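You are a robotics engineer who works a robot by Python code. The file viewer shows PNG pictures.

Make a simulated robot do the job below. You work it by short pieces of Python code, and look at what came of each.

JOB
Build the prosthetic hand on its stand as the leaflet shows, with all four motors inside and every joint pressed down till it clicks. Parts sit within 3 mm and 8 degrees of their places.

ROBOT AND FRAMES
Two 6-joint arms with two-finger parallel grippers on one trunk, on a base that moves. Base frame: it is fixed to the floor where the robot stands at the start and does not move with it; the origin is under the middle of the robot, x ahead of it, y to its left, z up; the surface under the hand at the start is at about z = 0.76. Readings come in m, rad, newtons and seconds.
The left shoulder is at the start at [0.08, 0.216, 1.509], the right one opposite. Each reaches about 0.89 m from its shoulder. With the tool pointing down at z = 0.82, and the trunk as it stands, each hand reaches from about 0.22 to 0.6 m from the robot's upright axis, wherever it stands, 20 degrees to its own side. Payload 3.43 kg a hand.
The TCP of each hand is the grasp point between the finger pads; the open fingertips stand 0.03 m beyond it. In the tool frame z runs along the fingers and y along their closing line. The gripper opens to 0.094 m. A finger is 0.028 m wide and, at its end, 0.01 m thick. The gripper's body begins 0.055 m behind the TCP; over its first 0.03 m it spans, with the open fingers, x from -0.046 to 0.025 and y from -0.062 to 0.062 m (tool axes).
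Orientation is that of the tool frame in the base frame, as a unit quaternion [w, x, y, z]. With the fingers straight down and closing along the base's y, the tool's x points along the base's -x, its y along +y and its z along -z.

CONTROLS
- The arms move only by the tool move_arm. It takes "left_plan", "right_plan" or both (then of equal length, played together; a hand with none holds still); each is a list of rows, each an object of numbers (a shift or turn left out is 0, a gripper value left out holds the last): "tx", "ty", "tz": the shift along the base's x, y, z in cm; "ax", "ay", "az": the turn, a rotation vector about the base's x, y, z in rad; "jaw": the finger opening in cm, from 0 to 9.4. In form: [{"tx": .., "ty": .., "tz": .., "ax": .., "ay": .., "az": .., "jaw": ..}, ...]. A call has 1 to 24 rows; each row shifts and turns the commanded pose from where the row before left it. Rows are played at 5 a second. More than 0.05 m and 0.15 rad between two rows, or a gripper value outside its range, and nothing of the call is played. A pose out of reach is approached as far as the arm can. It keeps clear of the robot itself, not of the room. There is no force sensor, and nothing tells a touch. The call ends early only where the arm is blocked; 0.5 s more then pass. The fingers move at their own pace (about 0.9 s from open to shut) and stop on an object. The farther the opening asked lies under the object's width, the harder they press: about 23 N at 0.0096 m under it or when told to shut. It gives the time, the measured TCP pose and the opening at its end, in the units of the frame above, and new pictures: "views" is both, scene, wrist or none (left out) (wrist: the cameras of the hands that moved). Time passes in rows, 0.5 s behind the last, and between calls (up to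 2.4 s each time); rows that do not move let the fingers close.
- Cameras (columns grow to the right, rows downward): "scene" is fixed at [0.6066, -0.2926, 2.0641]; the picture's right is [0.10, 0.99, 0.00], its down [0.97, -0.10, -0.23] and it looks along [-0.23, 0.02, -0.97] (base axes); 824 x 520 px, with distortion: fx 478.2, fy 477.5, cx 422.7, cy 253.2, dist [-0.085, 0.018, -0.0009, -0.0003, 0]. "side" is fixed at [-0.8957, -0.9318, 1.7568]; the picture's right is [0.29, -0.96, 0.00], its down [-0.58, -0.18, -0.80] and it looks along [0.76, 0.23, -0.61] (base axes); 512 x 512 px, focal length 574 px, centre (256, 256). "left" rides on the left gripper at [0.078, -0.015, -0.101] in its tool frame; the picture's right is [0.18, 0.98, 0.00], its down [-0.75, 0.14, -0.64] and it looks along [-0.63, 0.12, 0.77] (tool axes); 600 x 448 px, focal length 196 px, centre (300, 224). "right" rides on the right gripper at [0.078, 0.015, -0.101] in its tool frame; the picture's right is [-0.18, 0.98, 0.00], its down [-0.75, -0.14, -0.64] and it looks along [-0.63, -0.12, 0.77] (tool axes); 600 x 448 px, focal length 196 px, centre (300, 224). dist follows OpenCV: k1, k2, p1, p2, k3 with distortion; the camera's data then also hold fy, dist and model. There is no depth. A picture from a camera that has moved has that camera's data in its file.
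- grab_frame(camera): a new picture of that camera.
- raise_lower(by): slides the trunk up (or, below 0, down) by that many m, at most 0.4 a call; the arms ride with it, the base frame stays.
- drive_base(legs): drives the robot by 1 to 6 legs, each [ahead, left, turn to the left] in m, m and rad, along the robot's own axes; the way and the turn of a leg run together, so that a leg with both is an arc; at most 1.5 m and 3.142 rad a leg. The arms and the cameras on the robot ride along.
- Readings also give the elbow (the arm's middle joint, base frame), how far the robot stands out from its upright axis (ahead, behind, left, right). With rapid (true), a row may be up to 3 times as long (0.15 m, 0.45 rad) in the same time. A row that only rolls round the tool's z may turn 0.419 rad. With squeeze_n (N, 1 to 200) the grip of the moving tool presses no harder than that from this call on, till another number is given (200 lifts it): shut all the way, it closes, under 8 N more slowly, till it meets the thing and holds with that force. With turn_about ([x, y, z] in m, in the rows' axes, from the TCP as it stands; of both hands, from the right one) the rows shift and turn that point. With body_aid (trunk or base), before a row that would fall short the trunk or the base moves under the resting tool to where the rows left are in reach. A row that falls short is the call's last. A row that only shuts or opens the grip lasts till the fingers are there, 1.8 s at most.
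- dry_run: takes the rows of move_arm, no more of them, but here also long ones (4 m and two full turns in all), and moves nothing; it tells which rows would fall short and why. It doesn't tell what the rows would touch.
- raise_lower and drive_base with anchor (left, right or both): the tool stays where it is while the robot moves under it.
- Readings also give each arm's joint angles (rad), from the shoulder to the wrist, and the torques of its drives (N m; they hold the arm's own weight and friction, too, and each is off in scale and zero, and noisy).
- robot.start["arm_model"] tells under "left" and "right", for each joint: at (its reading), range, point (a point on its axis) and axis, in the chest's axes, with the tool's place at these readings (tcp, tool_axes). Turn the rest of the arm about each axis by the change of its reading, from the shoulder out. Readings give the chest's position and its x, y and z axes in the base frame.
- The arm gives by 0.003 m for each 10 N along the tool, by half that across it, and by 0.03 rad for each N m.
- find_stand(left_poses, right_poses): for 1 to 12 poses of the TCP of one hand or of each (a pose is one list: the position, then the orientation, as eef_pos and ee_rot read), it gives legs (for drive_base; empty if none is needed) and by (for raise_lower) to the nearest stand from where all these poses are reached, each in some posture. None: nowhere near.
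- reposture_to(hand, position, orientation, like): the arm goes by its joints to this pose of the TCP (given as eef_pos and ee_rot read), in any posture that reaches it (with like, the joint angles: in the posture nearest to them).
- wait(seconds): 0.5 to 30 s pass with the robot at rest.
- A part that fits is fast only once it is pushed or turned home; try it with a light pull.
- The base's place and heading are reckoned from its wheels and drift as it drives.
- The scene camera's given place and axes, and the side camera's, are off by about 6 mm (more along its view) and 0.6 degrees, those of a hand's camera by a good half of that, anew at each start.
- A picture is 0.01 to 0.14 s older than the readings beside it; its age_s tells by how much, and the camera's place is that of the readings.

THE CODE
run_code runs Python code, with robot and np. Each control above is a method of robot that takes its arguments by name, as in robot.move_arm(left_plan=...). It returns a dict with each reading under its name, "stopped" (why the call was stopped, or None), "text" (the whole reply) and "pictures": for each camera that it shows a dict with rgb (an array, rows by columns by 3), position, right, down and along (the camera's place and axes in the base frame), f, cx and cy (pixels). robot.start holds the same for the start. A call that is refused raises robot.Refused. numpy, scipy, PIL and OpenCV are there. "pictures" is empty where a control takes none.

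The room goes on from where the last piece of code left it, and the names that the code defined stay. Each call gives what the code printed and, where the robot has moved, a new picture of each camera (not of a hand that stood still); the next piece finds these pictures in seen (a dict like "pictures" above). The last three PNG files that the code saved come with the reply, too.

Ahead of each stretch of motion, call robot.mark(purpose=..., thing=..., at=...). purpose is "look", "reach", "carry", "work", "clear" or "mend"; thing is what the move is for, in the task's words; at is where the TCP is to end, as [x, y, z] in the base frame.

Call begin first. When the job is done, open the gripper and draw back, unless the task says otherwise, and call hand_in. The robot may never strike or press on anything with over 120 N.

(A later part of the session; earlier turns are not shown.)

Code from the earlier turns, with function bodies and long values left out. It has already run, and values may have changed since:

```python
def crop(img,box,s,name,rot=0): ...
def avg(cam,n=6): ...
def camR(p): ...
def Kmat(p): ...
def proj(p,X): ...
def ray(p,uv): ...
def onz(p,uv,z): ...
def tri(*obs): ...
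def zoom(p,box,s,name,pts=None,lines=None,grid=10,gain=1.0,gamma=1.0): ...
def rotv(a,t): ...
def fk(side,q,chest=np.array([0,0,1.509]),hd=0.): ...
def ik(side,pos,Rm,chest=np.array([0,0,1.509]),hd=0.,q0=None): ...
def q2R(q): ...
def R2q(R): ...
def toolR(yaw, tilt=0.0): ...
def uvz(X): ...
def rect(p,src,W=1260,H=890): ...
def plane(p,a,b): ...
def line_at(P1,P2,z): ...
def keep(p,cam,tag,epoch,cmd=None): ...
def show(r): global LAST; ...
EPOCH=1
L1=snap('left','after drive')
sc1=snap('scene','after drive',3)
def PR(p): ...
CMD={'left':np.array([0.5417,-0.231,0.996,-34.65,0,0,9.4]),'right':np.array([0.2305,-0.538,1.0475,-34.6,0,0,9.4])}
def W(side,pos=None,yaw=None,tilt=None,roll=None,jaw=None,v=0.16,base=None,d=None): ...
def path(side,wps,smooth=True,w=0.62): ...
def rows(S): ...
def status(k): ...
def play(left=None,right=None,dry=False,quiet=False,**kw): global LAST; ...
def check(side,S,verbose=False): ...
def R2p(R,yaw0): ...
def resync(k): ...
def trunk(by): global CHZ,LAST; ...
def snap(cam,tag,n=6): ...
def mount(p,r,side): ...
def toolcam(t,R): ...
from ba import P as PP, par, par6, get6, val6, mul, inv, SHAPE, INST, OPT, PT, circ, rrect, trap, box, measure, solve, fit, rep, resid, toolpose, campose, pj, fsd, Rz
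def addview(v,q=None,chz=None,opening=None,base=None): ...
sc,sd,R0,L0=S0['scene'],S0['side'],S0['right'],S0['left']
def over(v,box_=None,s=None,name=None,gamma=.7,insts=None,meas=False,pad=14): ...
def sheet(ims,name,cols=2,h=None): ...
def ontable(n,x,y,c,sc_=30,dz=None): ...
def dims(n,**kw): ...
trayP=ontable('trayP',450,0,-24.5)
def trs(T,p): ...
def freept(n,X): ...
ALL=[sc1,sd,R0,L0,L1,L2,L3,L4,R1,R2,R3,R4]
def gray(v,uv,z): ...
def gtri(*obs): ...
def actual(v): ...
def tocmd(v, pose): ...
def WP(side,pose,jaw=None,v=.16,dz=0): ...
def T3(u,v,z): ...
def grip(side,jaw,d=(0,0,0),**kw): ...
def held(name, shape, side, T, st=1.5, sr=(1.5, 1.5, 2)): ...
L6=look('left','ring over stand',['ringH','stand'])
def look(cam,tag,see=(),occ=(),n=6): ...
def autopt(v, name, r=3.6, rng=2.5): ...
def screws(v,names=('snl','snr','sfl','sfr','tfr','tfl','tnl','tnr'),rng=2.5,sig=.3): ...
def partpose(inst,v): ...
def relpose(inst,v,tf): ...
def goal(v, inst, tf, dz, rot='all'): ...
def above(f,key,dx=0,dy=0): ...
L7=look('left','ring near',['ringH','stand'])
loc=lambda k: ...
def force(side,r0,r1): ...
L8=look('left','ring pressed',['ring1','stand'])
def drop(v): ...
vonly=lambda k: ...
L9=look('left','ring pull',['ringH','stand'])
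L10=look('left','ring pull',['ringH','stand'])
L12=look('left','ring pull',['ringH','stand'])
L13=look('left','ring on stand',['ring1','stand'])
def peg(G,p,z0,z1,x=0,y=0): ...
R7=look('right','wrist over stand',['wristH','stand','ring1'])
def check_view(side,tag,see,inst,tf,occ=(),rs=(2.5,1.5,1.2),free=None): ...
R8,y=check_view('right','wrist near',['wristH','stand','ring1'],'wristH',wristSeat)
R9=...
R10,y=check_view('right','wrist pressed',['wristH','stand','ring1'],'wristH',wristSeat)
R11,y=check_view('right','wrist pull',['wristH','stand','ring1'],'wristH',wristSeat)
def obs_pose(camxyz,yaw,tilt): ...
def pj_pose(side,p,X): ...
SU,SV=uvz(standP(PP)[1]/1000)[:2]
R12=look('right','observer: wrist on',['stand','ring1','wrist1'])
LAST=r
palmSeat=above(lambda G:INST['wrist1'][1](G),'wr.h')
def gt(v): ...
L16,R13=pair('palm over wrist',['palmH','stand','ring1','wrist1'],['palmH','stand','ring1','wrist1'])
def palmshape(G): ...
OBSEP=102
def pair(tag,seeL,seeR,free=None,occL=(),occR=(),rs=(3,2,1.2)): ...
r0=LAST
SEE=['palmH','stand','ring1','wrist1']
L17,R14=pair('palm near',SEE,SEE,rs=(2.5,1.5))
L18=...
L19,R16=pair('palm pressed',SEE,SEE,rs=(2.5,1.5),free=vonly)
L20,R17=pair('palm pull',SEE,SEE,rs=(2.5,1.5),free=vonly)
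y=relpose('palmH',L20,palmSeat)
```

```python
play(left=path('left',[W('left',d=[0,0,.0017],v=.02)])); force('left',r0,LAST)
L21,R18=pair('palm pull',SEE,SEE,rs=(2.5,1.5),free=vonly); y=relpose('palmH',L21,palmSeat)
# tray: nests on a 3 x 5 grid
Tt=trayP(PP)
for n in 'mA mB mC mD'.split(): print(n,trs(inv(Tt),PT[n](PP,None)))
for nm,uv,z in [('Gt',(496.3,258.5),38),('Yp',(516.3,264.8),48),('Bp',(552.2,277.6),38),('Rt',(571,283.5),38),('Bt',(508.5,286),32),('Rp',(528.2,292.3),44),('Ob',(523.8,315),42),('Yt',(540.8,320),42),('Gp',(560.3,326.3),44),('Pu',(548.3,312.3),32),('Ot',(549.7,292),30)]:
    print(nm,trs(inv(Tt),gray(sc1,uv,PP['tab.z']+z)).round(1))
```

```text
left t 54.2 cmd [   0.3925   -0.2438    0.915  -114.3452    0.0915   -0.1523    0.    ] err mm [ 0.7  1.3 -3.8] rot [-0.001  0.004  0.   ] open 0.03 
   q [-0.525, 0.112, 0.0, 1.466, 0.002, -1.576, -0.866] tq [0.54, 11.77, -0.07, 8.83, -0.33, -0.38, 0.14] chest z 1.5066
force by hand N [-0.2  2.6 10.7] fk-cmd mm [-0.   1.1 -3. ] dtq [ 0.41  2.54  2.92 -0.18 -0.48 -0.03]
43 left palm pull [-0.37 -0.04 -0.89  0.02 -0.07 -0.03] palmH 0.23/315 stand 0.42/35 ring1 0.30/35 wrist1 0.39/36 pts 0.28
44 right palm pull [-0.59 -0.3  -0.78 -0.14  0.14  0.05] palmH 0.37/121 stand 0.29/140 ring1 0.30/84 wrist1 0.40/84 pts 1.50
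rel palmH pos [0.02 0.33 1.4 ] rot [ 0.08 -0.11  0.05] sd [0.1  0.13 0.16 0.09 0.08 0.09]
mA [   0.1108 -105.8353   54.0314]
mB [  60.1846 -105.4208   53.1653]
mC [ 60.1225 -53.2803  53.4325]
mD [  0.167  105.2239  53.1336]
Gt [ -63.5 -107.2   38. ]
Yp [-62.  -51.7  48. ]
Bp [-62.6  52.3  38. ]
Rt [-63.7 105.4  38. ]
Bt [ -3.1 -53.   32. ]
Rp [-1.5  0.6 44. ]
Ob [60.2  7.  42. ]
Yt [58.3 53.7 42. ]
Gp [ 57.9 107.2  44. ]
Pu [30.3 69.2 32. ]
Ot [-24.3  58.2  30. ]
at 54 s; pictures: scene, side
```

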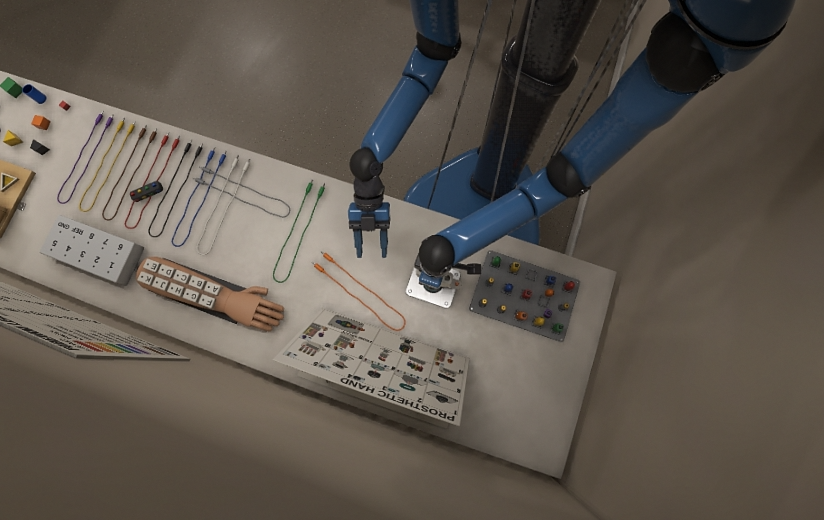

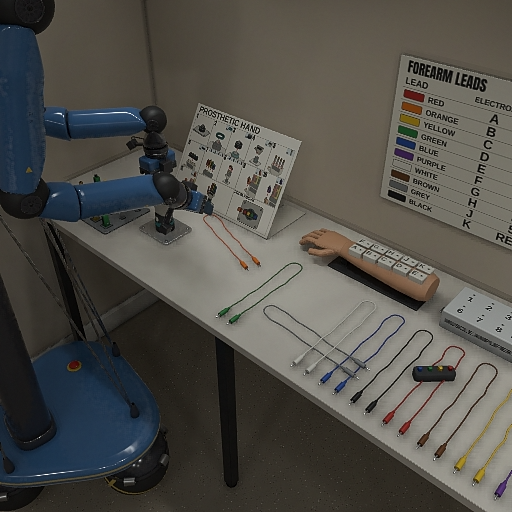

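```python
dims('mo',r1=(6,.7),r2=(6,.7),r3=(2,.5),z1=(35,3),z2=(47,2),z3=(49.5,2),c=(1,.3))
SHAPE['motor']=lambda G:[[circ(G['mo.r1'],1,n=20),circ(G['mo.r1'],G['mo.z1'],n=20)],[circ(G['mo.r2'],G['mo.z1']+.01,n=20),circ(G['mo.r2'],G['mo.z2']-G['mo.c'],n=20),circ(G['mo.r2']-G['mo.c'],G['mo.z2'],n=20)],[circ(G['mo.r3'],G['mo.z2']+.01,n=12),circ(G['mo.r3'],G['mo.z3'],n=12)]]
OPT['motor']={0:dict(no=(0,1)),1:dict(sil=(1,2))}
def intray(n,x,y,c=0,s=1.,sc_=2.):
    par(n+'.x',x,s,True); par(n+'.y',y,s,True); par(n+'.c',c,sc_,True)
    return lambda G,v=None:mul(trayP(G),(Rz(G[n+'.c']),np.array([G[n+'.x'],G[n+'.y'],G['tr.hp']])))
for n,(x,y) in dict(A=(0,-105.4),B=(60,-105.4),C=(60,-52.7),D=(0,105.4)).items():
    INST['mot'+n]=('motor',intray('mot'+n,x,y,0,.7,0))
    PT['m'+n]=lambda G,v,n=n:trs(INST['mot'+n][1](G),[0,0,G['mo.z3']])
for v,s in ((R0,'ABCD'),(L0,'BCD'),(L6,'BC'),(L7,'B'),(L13,'BC'),(R7,'ABC'),(R8,'ABC'),(L1,'BC')):
    v['see']+=['mot'+n for n in s]
MV=[R0,L0,L6,L7,L13,R7,R8,L1]
fit(MV,free=lambda k:k.startswith('mo'),rs=(4,3,2,1.5)); 
for v in (L19,R16,L20,R17,L21,R18,L8,L9,L10,L12,R9,R10,R11): drop(v)
fit(ALL,rs=(1.5,1.2)); rep('mo.','mot','tr.','trayP','tab')
sheet([over(L7,insts=['motB'],s=7,pad=8),over(R8,insts=['motA'],s=7,pad=8),over(L13,insts=['motB'],s=7,pad=8),over(L0,insts=['motC'],s=9,pad=8)],'a.png',2)
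```

```text
mo. r1=6.41(0.04) r2=6.28(0.03) r3=2.44(0.03) z1=36.14(0.27) z2=47.47(0.28) z3=49.54(0.27) c=1.37(0.10)
mot A.x=0.05(0.23) A.y=-105.23(0.21) B.x=60.09(0.23) B.y=-105.34(0.19) C.x=60.11(0.21) C.y=-52.87(0.19) D.x=0.14(0.25) D.y=105.05(0.31)
tr. sx=83.00(0.22) sy=128.29(0.19) hp=4.37(0.39)
trayP .x=450.31(0.32) .y=6.23(0.33) .c=-24.37(0.08)
tab .z=758.95(0.49)
at 54 s; pictures: a.png
```

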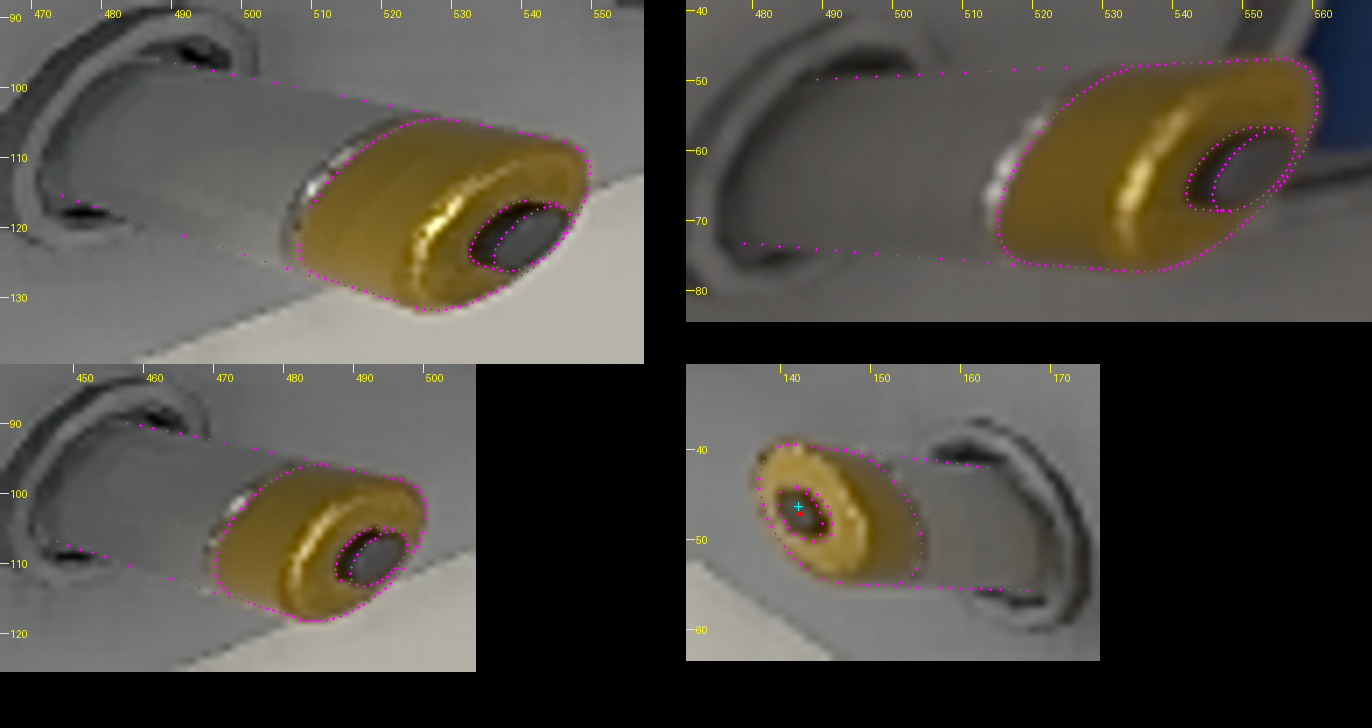

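```python
INST['palm1']=('palm',lambda G,v=None:mul(palmSeat(G),get6(G,'palm1'))); par6('palm1',(.5,.5,1.),(.2,.2,.5),v=(0,0,1,0,0,0))
def offs(side,n=8):
    vs=[v for v in ALL if v['cam']==side and v.get('cmd') is not None and v['epoch']%100==EPOCH and not v.get('loaded') and v['epoch']!=OBSEP][-n:]
    return np.median([v['cmd'][:6]-actual(v) for v in vs],0)
for v in (L18,): v['loaded']=True
print(offs('left'))
def grasp_pose(inst,ztip,yaw_rel=-90,dx=0,dy=0,tilt=0):
    R,t=INST[inst][1](PP,None); c=np.degrees(np.arctan2(R[1,0],R[0,0])); p=np.array([0,0,0,c+yaw_rel,tilt,0.])
    p[:3]=(t+R@[dx,dy,ztip]-PR(p)[:,2]*30)/1000; return p
robot.mark(purpose='clear',thing='palm',at=[0.3925,-0.2438,0.955])
grip('left',4.4,quiet=True)
g=grasp_pose('motB',40)+offs('left'); print(g)
robot.mark(purpose='reach',thing='motor 1',at=list(g[:3]))
play(left=path('left',[W('left',d=[0,0,.042],v=.12),W('left',T3(SU+.005,SV+.09,.955),jaw=3.6,v=.18),WP('left',g,3.0,.16,dz=.035),WP('left',g,3.0,.07)]))
L22=look('left','at motB',['motB','motA','stand','ring1','wrist1','palm1']); screws(L22)
R19=look('right','palm alone',['stand','ring1','wrist1','palm1']); R19['epoch']=102; par6('v%d'%R19['id'],.4,.08)
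fit([L22,R19],free=lambda k:k[0]=='v' or k.startswith('palm1'),rs=(3,2,1.2)); fit(ALL,rs=(1.2,)); resid([L22,R19]); rep('palm1','pm.h','wr.h')
T=mul(inv(toolpose(PP,L22)),INST['motB'][1](PP)); print('motor in tool',T[1])
sheet([over(L22,(170,130,350,270),4.5),over(R19,(400,60,540,200),4.5)],'a.png')
```

```text
[ 0.0013 -0.0008  0.0003 -0.0946 -0.038   0.1297]
[   0.4629   -0.1153    0.8336 -114.4695   -0.038     0.1297]
left t 57.7 cmd [   0.4629   -0.1153    0.8336 -114.4695   -0.038     0.1297    3.    ] err mm [-0.7  2.1  0.3] rot [ 0.003  0.006 -0.   ] open 0.0298 
   q [-0.162, -0.016, 0.0, 1.365, 0.0, -1.358, -1.232] tq [0.44, 6.11, -0.16, 5.59, -0.12, 0.0, 0.17] chest z 1.5073
45 left at motB [ 0.11  0.04 -0.52 -0.02 -0.03  0.01] motB 0.29/75 motA 0.20/83
46 right palm alone [-0.05  0.07 -0.07 -0.03  0.06  0.  ] stand 0.26/178 ring1 0.25/87 wrist1 0.36/72 palm1 0.31/234
palm1 .x=-0.42(0.31) .y=0.06(0.40) .z=0.99(0.36) .a=0.26(0.13) .b=-0.21(0.16) .c=0.14(0.31)
pm.h =77.22(0.33) r=7.07(0.03) 2=42.50(1.00)
wr.h =26.02(0.26) 3=38.59(0.00)
motor in tool [-0.6723 -0.2052 69.808 ]
at 58 s; pictures: scene, left, side, a.png
```

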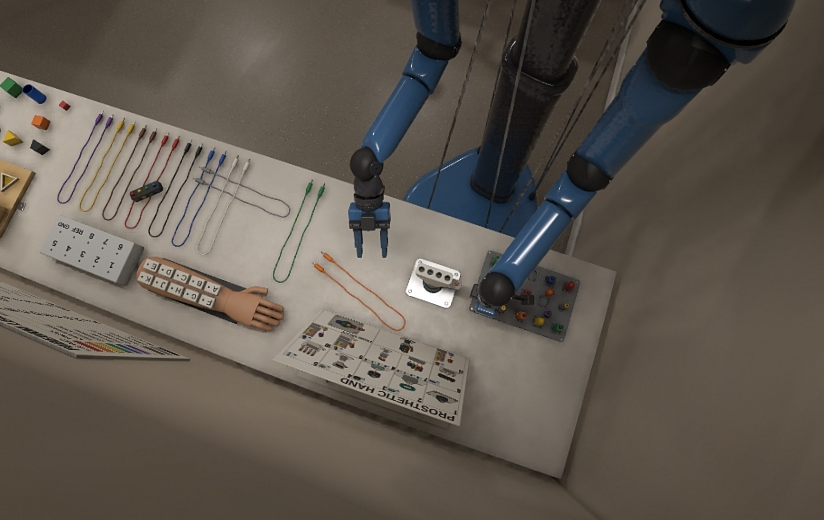

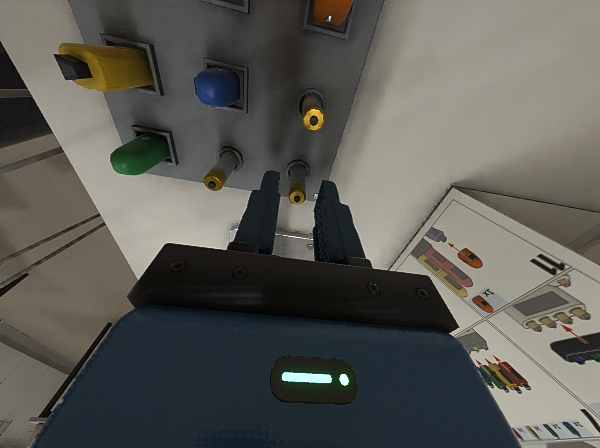

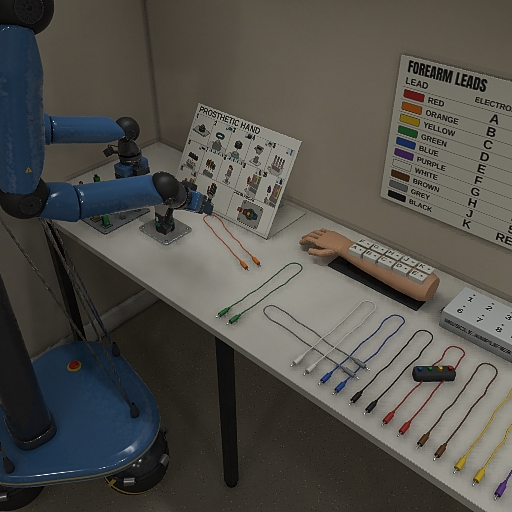

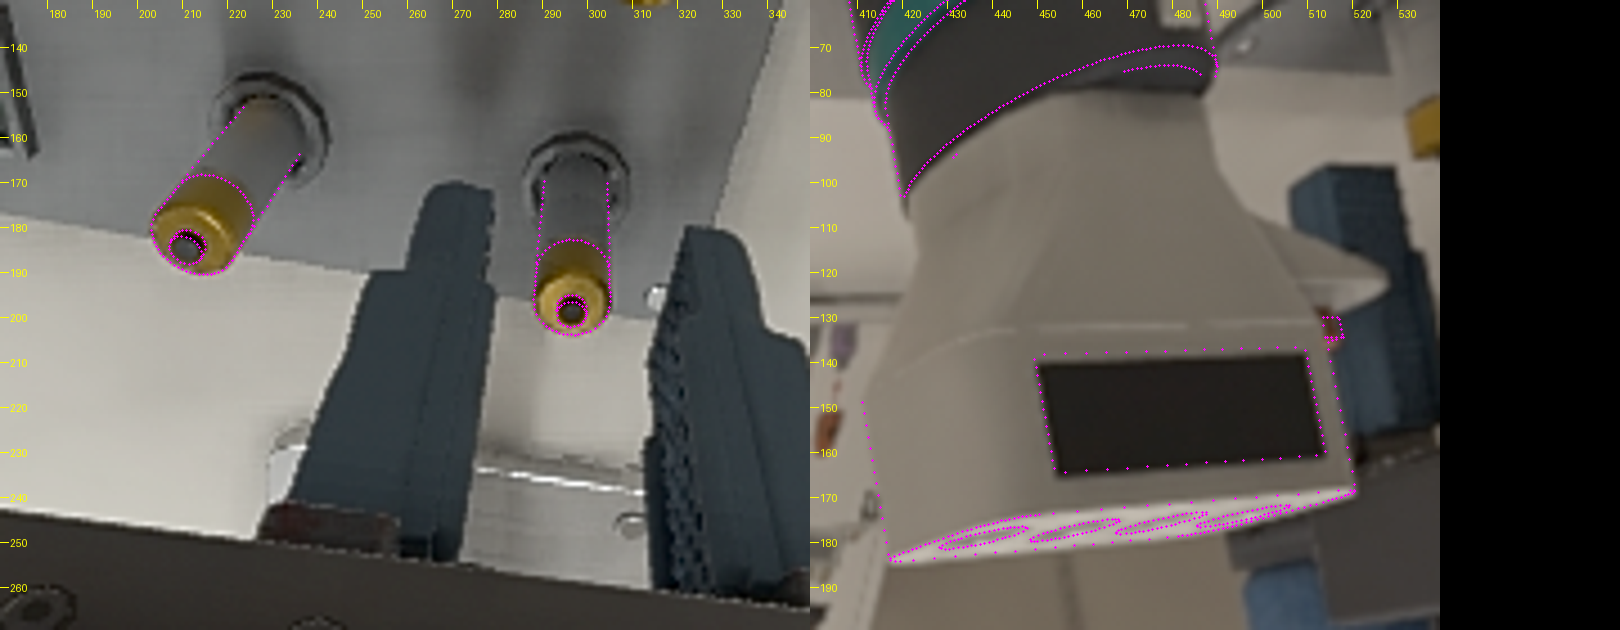

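```python
dims('pm',pz0=(49.3,1)); dims('mb',c=(1,.4))
SHAPE['motorH']=lambda G:[[circ(G['mo.r1']-G['mb.c'],0,n=20),circ(G['mo.r1'],G['mb.c'],n=20),circ(G['mo.r1'],G['mo.z1'],n=20)]]+SHAPE['motor'](G)[1:]
OPT['motorH']={0:dict(no=(2,),sil=(0,1)),1:dict(sil=(1,2))}
def hole(i): return lambda G,v=None:mul(INST['palm1'][1](G),(np.eye(3),np.array([0,(1.5-i)*G['pm.p'],G['pm.h']])))
ASM=['stand','ring1','wrist1','palm1']
def carry_motor(v,n,i):
    T=mul(inv(toolpose(PP,v)),INST['mot'+n][1](PP))
    grip('left',0,quiet=True); print('opening',LAST['left_opening']); assert .009<LAST['left_opening']<.015
    held('mot%sH'%n,'motorH','left',(T[0],T[1]*[1,0,1]),st=(.6,.4,.6),sr=(.5,1.2,0))
    hv=goal(v,'mot%sH'%n,hole(i),4,None); hv[3]=-114.5
    robot.mark(purpose='carry',thing='motor into the palm',at=list(hv[:3]-[0,0,.043]))
    p0=uvz(CMD['left'][:3]); k=min(1,(.105)/(p0[1]-SV))
    play(left=path('left',[W('left',d=[0,0,.065],v=.14),W('left',T3(SU+(p0[0]-SU)*k*.7,SV+.09,.985),v=.2),W('left',T3(SU,SV+.05,.992),v=.16),WP('left',hv,v=.14,dz=.012),WP('left',hv,v=.04)]))
    a,b=pair('motor %s over hole'%n,['mot%sH'%n]+ASM,['mot%sH'%n]+ASM); return a,b
L23,R20=carry_motor(L22,'B',3)
fit(ALL,rs=(1.2,)); rep('motBH','palm1','mb'); relpose('motBH',L23,hole(3))
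sheet([over(L23,(255,40,345,225),4.2),over(R20,(400,150,540,290),5.5)],'a.png')
```

```text
opening 0.0117
left t 61.4 cmd [   0.3791   -0.2733    0.9766 -114.5      -0.038     0.1297    0.    ] err mm [ 0.9  0.8 -2.2] rot [0.004 0.001 0.002] open 0.0117 
   q [-0.586, 0.178, 0.0, 1.581, 0.002, -1.766, -0.806] tq [0.88, 10.34, -0.05, 5.6, -0.04, 0.09, 0.08] chest z 1.5073
47 left motor B over hole [-1.44  0.17 -0.57 -0.08 -0.21  0.16] motBH 0.30/53 stand 0.46/21 ring1 0.42/20 wrist1 0.32/22 palm1 0.30/266 pts 0.51
48 right motor B over hole [ 0.03  0.15 -0.37 -0.01  0.    0.01] motBH 0.29/27 stand 0.25/179 ring1 0.24/95 wrist1 0.37/67 palm1 0.36/220 pts 1.24
motBH .x=0.08(0.28) .y=-0.14(0.20) .z=-0.45(0.40) .a=-0.14(0.33) .b=0.52(0.32)
palm1 .x=-0.16(0.20) .y=0.25(0.22) .z=1.08(0.33) .a=0.19(0.12) .b=-0.15(0.14) .c=-0.01(0.29)
mb .c=1.09(0.34)
rel motBH pos [-0.73 -0.86  3.72] rot [-0.3   0.39  0.  ] sd [0.19 0.23 0.22 0.35 0.34 0.12]
at 61 s; pictures: scene, left, side, a.png
```

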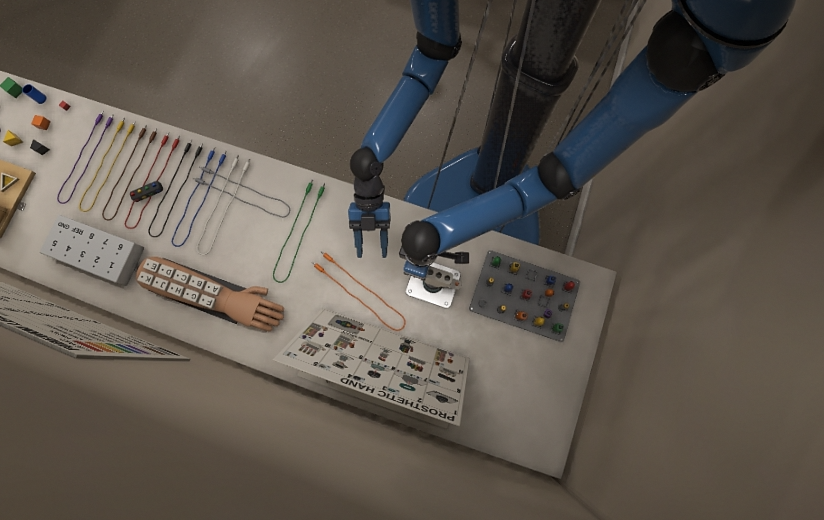

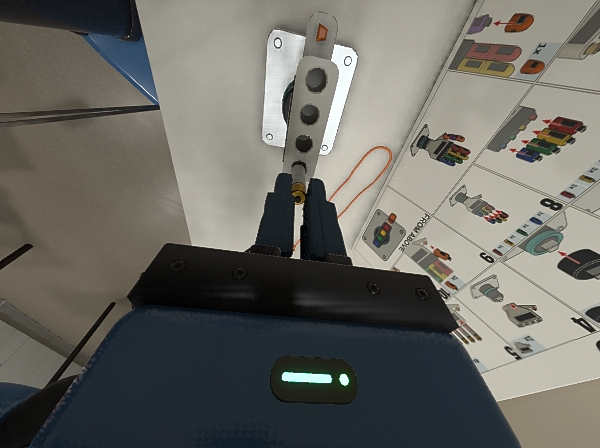

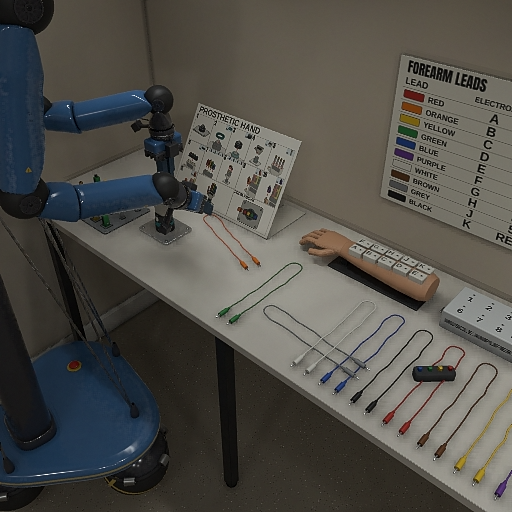

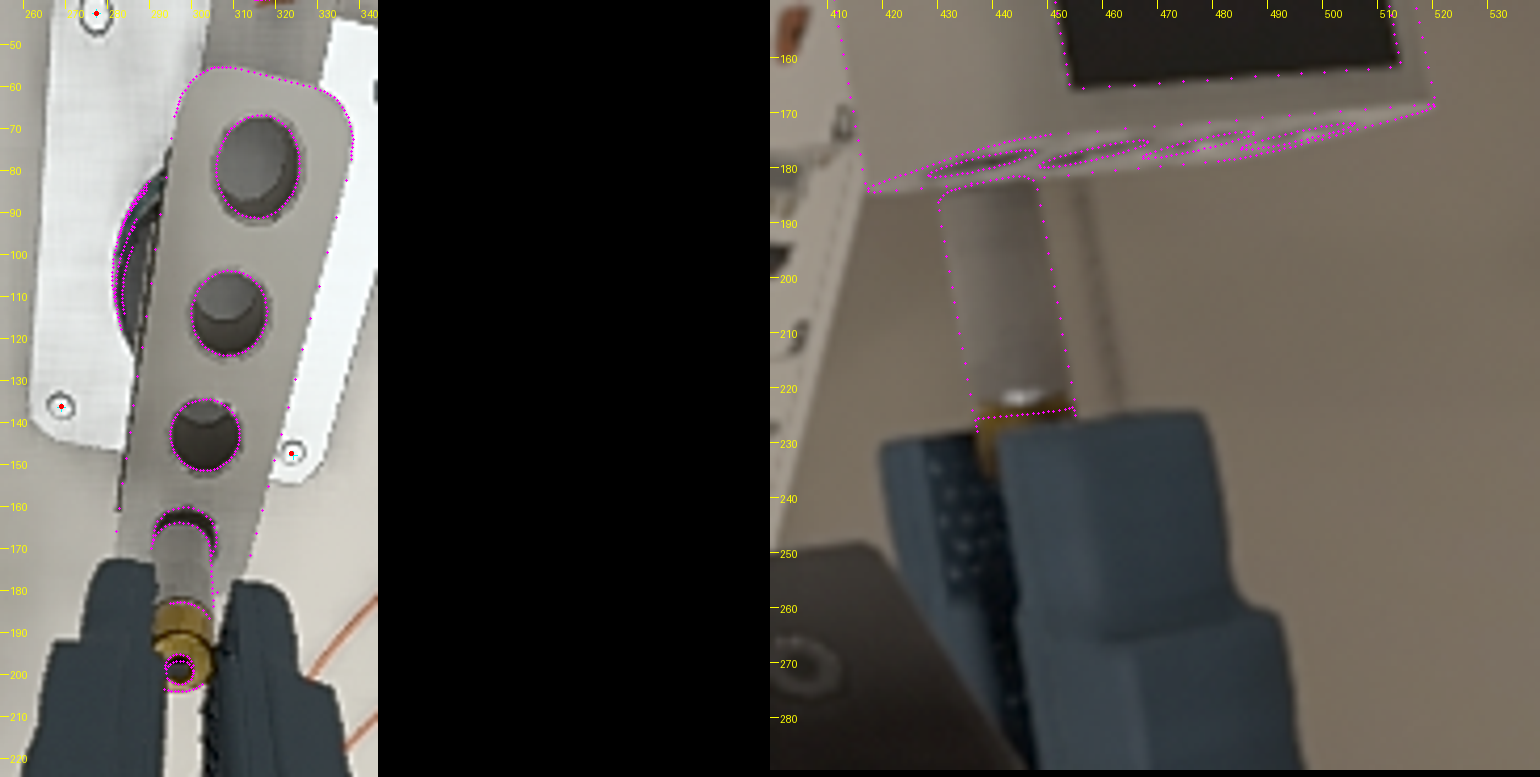

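```python
C=campose(PP,L23)
for d in (34,36,38,40,42): print(d,[pj(L23,C,trs(hole(i)(PP),[0,-7.1,-d])[None])[0].round(1) for i in (0,1,2)])
r0=LAST
play(left=path('left',[WP('left',goal(L23,'motBH',hole(3),1,None),v=.012),WP('left',goal(L23,'motBH',hole(3),-4,None),v=.02),WP('left',goal(L23,'motBH',hole(3),-30,None),v=.04)])); force('left',r0,LAST)
L24,R21=pair('motor B in',['motBH']+ASM,['motBH']+ASM,free=vonly,rs=(2.5,1.5)); relpose('motBH',L24,hole(3)); L24['loaded']=True
sheet([zoom(L23,(290,60,335,160),7,None),over(R21,(400,150,500,250),6)],'a.png')
```

```text
34 [array([311.6,  86.5]), array([306.2, 115. ]), array([301.6, 139.4])]
36 [array([311.5,  86.3]), array([306.2, 114.5]), array([301.6, 138.8])]
38 [array([311.4,  86. ]), array([306.1, 114.1]), array([301.6, 138.2])]
40 [array([311.3,  85.8]), array([306.1, 113.6]), array([301.6, 137.6])]
42 [array([311.2,  85.6]), array([306. , 113.2]), array([301.6, 137. ])]
left t 63.2 cmd [   0.3802   -0.2728    0.9428 -114.5      -0.038     0.1297    0.    ] err mm [-0.3  2.   0.5] rot [-0.001  0.005  0.   ] open 0.0117 
   q [-0.579, 0.171, 0.0, 1.485, 0.005, -1.66, -0.813] tq [1.84, 9.43, -0.12, 5.08, -0.86, -0.32, 0.1] chest z 1.5079
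force by hand N [ 2.7  3.2 -0. ] fk-cmd mm [ 0.3  1.5 -0.8] dtq [ 0.96 -0.91 -0.52 -0.82 -0.41  0.02]
49 left motor B in [-1.27 -0.73  0.05 -0.11 -0.15  0.02] motBH 0.34/32 stand 0.27/26 ring1 0.40/24 wrist1 0.34/23 palm1 0.25/272 pts 0.25
50 right motor B in [-0.17 -0.39 -0.34 -0.01 -0.    0.02] motBH 0.55/7 stand 0.25/178 ring1 0.22/90 wrist1 0.28/73 palm1 0.36/196 pts 1.18
rel motBH pos [ -0.04   0.09 -29.36] rot [-0.52  0.29 -0.01] sd [0.08 0.04 0.19 0.05 0.05 0.06]
at 63 s; pictures: scene, left, side, a.png
```

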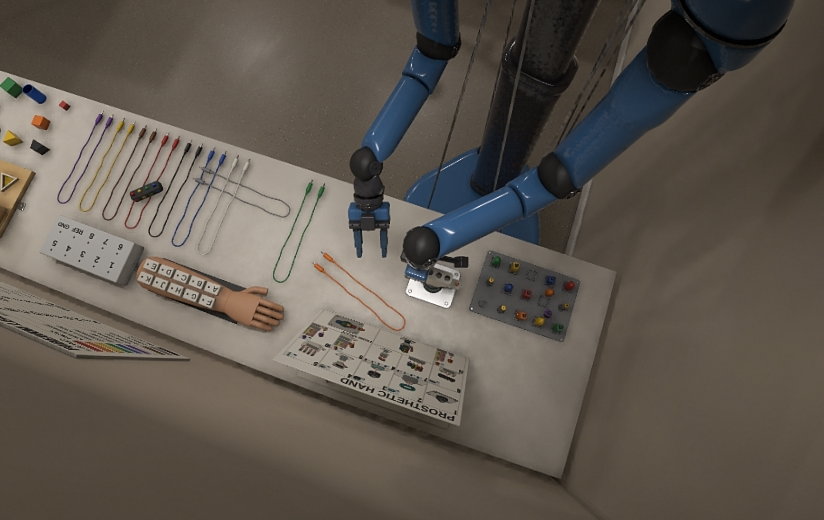

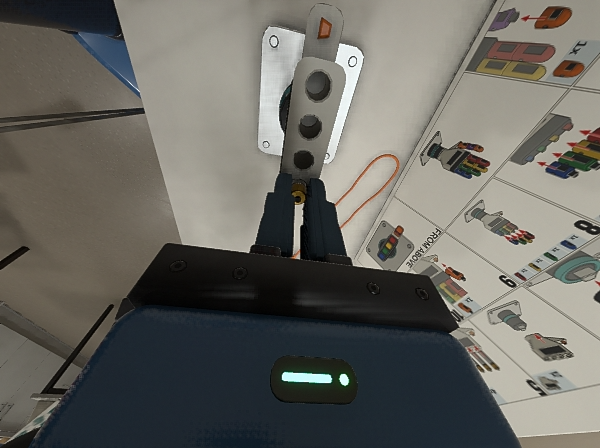

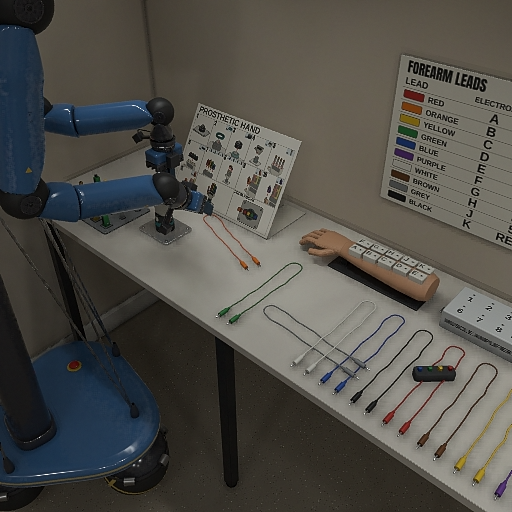

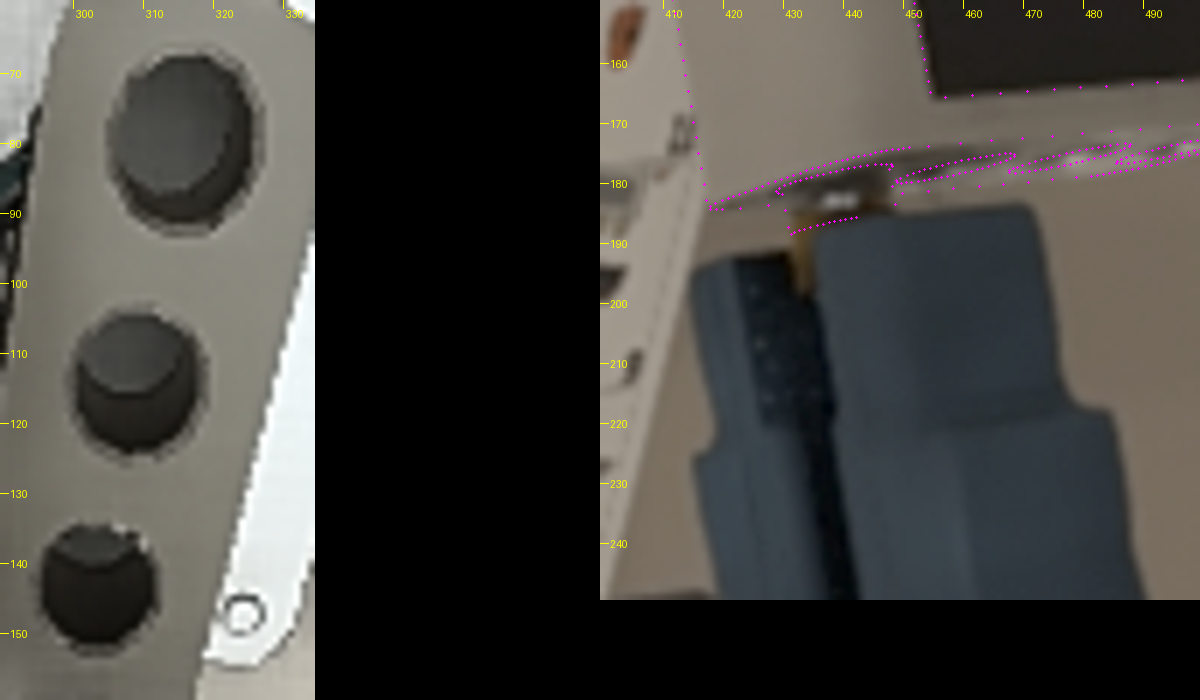

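```python
robot.mark(purpose='work',thing='motor 1: press to the bottom of its hole',at=[0.380,-0.273,0.939])
play(left=path('left',[W('left',d=[-.0003,-.0004,-.007],v=.015)])); force('left',r0,LAST)
a,b=pair('motor B pressed',['motBH']+ASM,['motBH']+ASM,free=vonly,rs=(2.5,1.5)); y=relpose('motBH',a,hole(3)); drop(a); drop(b)
```

```text
left t 64.0 cmd [   0.3799   -0.2732    0.9358 -114.5      -0.038     0.1297    0.    ] err mm [1.5 1.5 2.3] rot [ 0.005 -0.     0.002] open 0.0117 
   q [-0.585, 0.176, 0.0, 1.464, 0.002, -1.646, -0.81] tq [0.42, 8.46, -0.12, 4.1, -0.33, 0.44, 0.16] chest z 1.5077
force by hand N [ 1.4 -1.1 -6.2] fk-cmd mm [-0.8  0.1  1.6] dtq [-0.46 -1.88 -1.5  -0.29  0.35  0.08]
51 left motor B pressed [-0.1   0.87  0.   -0.21 -0.11  0.17] motBH 0.38/32 stand 0.30/26 ring1 0.44/26 wrist1 0.28/25 palm1 0.30/305 pts 0.27
52 right motor B pressed [-0.11  0.21 -0.21 -0.01 -0.03  0.03] motBH 0.52/2 stand 0.26/187 ring1 0.23/100 wrist1 0.33/75 palm1 0.31/192 pts 1.15
rel motBH pos [ -0.06  -0.02 -34.03] rot [-0.43  0.25 -0.02] sd [0.08 0.04 0.19 0.05 0.05 0.06]
at 64 s; pictures: scene, left, side
```

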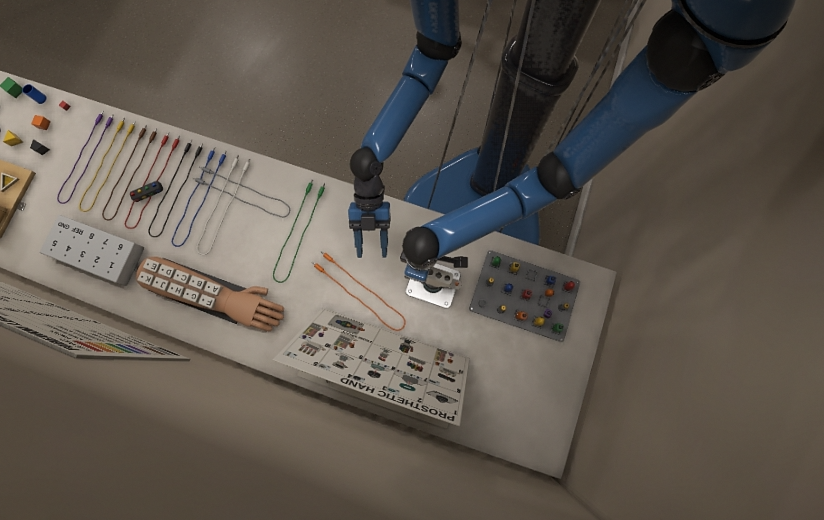

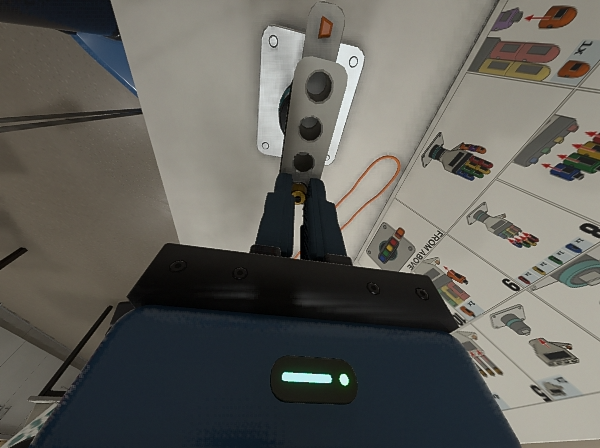

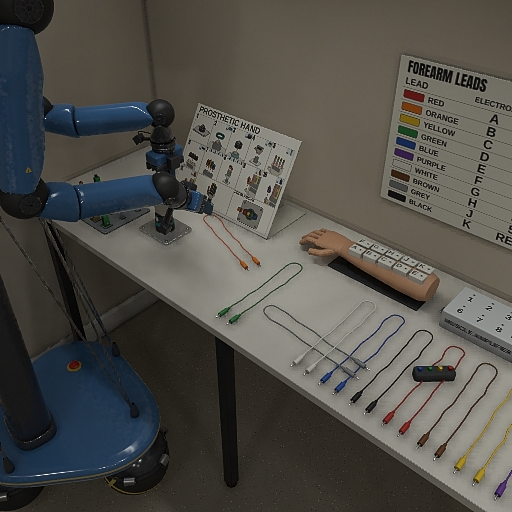

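```python
play(left=path('left',[W('left',d=[0,0,-.0027],v=.012)])); force('left',r0,LAST)
a,b=pair('motor B pressed',['motBH']+ASM,['motBH']+ASM,free=vonly,rs=(2.5,1.5)); y=relpose('motBH',a,hole(3)); drop(a); drop(b)
def seat_motor(n,i):
    par6('mot%s1'%n,(.7,.7,1.5),(.8,.8,0),v=(0,0,-34,0,0,0),reset=True)
    INST['mot%s1'%n]=('motor',lambda G,v=None:mul(hole(i)(G),get6(G,'mot%s1'%n))); ASM.append('mot%s1'%n)
def obsview(tag,see,mate=None):
    b=look('right',tag,see); b['epoch']=OBSEP; par6('v%d'%b['id'],.4,.08)
    if mate is not None: b['mate']=mate
    return b
def to_motor(n,prev,others):
    robot.mark(purpose='clear',thing='motor in the palm',at=list(CMD['left'][:3]+[0,0,.03]))
    grip('left',3.0,quiet=True)
    g=grasp_pose('mot'+n,39)+offs('left'); gu=uvz(g[:3])
    robot.mark(purpose='reach',thing='next motor',at=list(g[:3]))
    play(left=path('left',[W('left',CMD['left'][:3]*[1,1,0]+[0,0,.972],v=.12),W('left',T3(SU+(gu[0]-SU)*.3,SV+.10,.968),v=.2),WP('left',g,3.0,.2,dz=.04),WP('left',g,3.0,.07)]))
    a=look('left','at mot'+n,['mot'+k for k in n+others]); screws(a); b=obsview('motor in',list(ASM))
    fit([a,b],free=lambda k:k[0]=='v' or k.startswith('mot%s1'%prev),rs=(3,2,1.2)); resid([a,b]); rep('mot%s1'%prev)
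    print('motor in tool',mul(inv(toolpose(PP,a)),INST['mot'+n][1](PP))[1]); return a,b
seat_motor('B',3)
L25,R22=to_motor('A','B','C')
over(R22,(400,150,540,230),6,'a.png')
```

```text
left t 64.7 cmd [   0.3799   -0.2732    0.9331 -114.5      -0.038     0.1297    0.    ] err mm [1.4 1.3 5. ] rot [ 0.003 -0.001  0.002] open 0.0117 
   q [-0.585, 0.178, 0.0, 1.461, 0.0, -1.644, -0.81] tq [0.37, 7.02, -0.17, 3.18, -0.1, 0.51, 0.16] chest z 1.5084
force by hand N [ 0.7 -1.7 -9.6] fk-cmd mm [-0.  -0.6  4.2] dtq [-0.51 -3.32 -2.42 -0.06  0.42  0.08]
53 left motor B pressed [-0.86  1.25 -0.17 -0.2  -0.05  0.16] motBH 0.33/30 stand 0.30/26 ring1 0.39/25 wrist1 0.36/25 palm1 0.29/304 pts 0.37
54 right motor B pressed [-0.08  0.32  0.71 -0.05 -0.13  0.03] motBH 0.52/3 stand 0.26/182 ring1 0.24/94 wrist1 0.33/72 palm1 0.31/188 pts 1.01
rel motBH pos [  0.08  -0.28 -34.32] rot [-0.4   0.19 -0.02] sd [0.08 0.04 0.19 0.05 0.05 0.06]
left t 68.3 cmd [   0.4081   -0.0905    0.8328 -114.43     -0.0084    0.0383    3.    ] err mm [-0.5  0.7  1.1] rot [0.006 0.001 0.001] open 0.0296 
   q [-0.239, -0.169, 0.0, 1.517, -0.002, -1.354, -1.155] tq [0.55, 4.25, -0.19, 5.56, -0.1, 0.12, 0.12] chest z 1.5066
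55 left at motA [ 0.03  0.05 -1.1  -0.1   0.03  0.14] motA 0.35/79 motC 0.20/96 pts 0.45
56 right motor in [-0.08  0.    0.01 -0.03  0.04  0.01] stand 0.25/184 ring1 0.24/91 wrist1 0.34/79 palm1 0.31/239 motB1 0.41/46
motB1 .x=-0.21(0.55) .y=0.02(0.60) .z=-35.18(0.19) .a=0.15(0.69) .b=-0.26(0.66)
motor in tool [ 0.37   -0.5723 68.578 ]
at 68 s; pictures: scene, left, side, a.png
```

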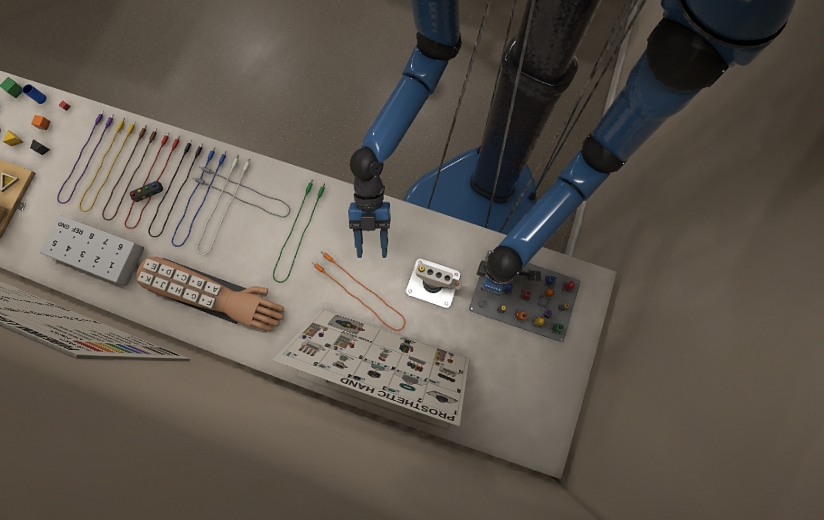

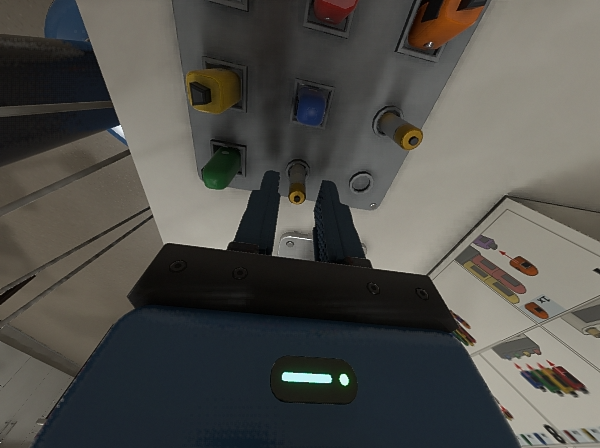

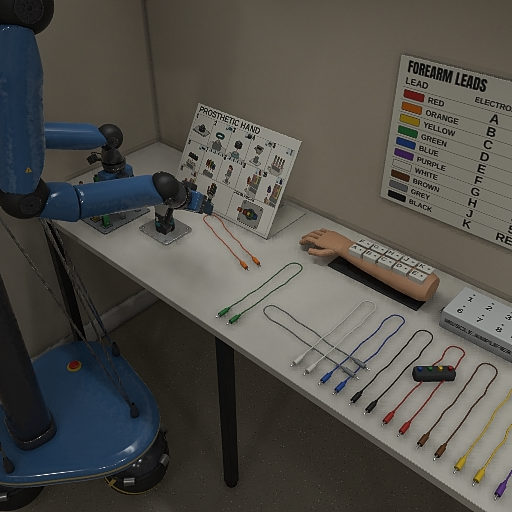

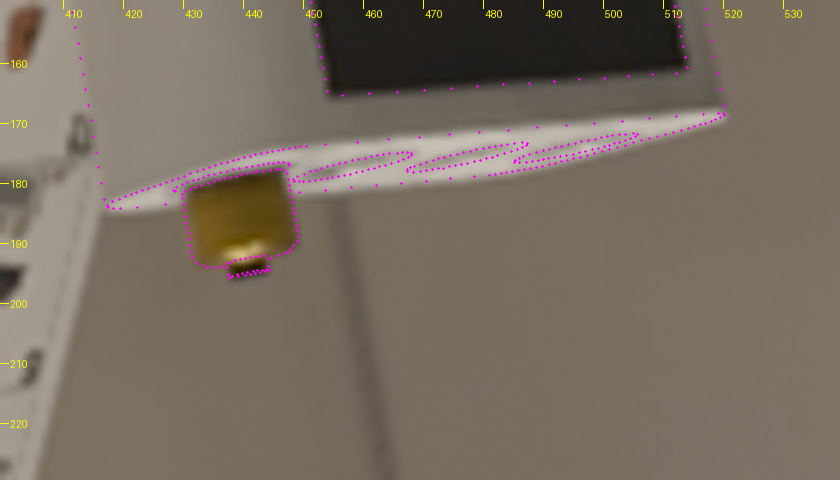

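```python
def insert_motor(a,n,i):
    H='mot%sH'%n; y=relpose(H,a,hole(i)); assert np.hypot(*y[:2])<2.5 and abs(y[3:5]).max()<2 and 2<y[2]<7
    r0=LAST; robot.mark(purpose='work',thing='motor: press to the bottom of its hole',at=list(goal(a,H,hole(i),-35,None)[:3]))
    play(left=path('left',[WP('left',goal(a,H,hole(i),1,None),v=.012),WP('left',goal(a,H,hole(i),-4,None),v=.02)]),quiet=True); F=force('left',r0,LAST); assert F[2]>-6
    play(left=path('left',[WP('left',goal(a,H,hole(i),-31,None),v=.05),WP('left',goal(a,H,hole(i),-39.8,None),v=.02)]),quiet=True); force('left',r0,LAST)
    a,b=pair('motor pressed',[H]+ASM,[H]+ASM,free=vonly,rs=(4,2.5,1.5)); y=relpose(H,a,hole(i)); drop(a); drop(b); assert y[2]<-33
    seat_motor(n,i)
L26,R23=carry_motor(L25,'A',2)
insert_motor(L26,'A',2)
L27,R24=to_motor('C','A','')
over(R24,(400,150,540,230),6,'a.png')
```

```text
opening 0.0119
left t 71.7 cmd [   0.3883   -0.2528    0.9756 -114.5      -0.0084    0.0383    0.    ] err mm [-0.3  0.8  0.5] rot [ 0.003 -0.003  0.002] open 0.0114 
   q [-0.548, 0.131, 0.0, 1.642, -0.002, -1.777, -0.845] tq [0.86, 9.01, -0.17, 6.11, -0.01, 0.09, 0.09] chest z 1.5066
57 left motor A over hole [-0.75 -0.17 -0.37 -0.12 -0.05  0.04] motAH 0.35/52 stand 0.34/34 ring1 0.36/24 wrist1 0.31/31 palm1 0.28/213 pts 0.13
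58 right motor A over hole [ 0.04  0.02 -0.21 -0.    0.04  0.01] motAH 0.38/29 stand 0.27/185 ring1 0.22/95 wrist1 0.34/73 palm1 0.30/209 motB1 0.46/45 pts 1.28
rel motAH pos [-2.    0.34  4.46] rot [-0.16  1.36 -0.08] sd [0.19 0.21 0.19 0.31 0.32 0.08]
force by hand N [-0.  -0.1 -0.6] fk-cmd mm [-0.3 -0.   0.1] dtq [-0.79 -0.02 -0.26 -0.09  0.    0.08]
force by hand N [  4.   -1.6 -14. ] fk-cmd mm [ 0.  -0.8  5.1] dtq [ 0.04 -3.19 -4.17 -0.77  0.59  0.08]
59 left motor pressed [-1.83  1.67 -0.05 -0.13 -0.22  0.04] motAH 0.39/31 stand 0.37/35 ring1 0.35/25 wrist1 0.33/28 palm1 0.30/230 motB1 0.59/18 pts 0.38
60 right motor pressed [-0.84  0.92  0.97 -0.06 -0.1   0.14] stand 0.25/186 ring1 0.24/93 wrist1 0.34/76 palm1 0.30/148 motB1 0.54/33 motAH 0.00/0 pts 1.56
rel motAH pos [ -0.19  -0.2  -34.55] rot [-0.31  1.31 -0.13] sd [0.07 0.06 0.26 0.06 0.05 0.07]
left t 78.0 cmd [   0.4843   -0.0676    0.8329 -114.462     0.0961   -0.0892    3.    ] err mm [-0.9  1.5  0.8] rot [ 0.002 -0.002 -0.001] open 0.0297 
   q [-0.009, -0.063, 0.0, 1.414, 0.0, -1.347, -1.386] tq [0.83, 6.08, -0.11, 5.18, -0.07, 0.1, 0.09] chest z 1.508
61 left at motC [-0.39  0.65  0.14 -0.01 -0.02 -0.1 ] motC 0.36/76 pts 0.71
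62 right motor in [-0.02  0.03 -0.09 -0.01  0.05  0.01] stand 0.25/178 ring1 0.24/87 wrist1 0.34/79 palm1 0.32/219 motB1 0.39/46 motA1 0.42/45
motA1 .x=-0.30(0.54) .y=0.11(0.61) .z=-35.38(0.20) .a=0.13(0.70) .b=-0.33(0.65)
motor in tool [ 0.1244  0.5304 70.1879]
at 78 s; pictures: scene, left, side, a.png
```

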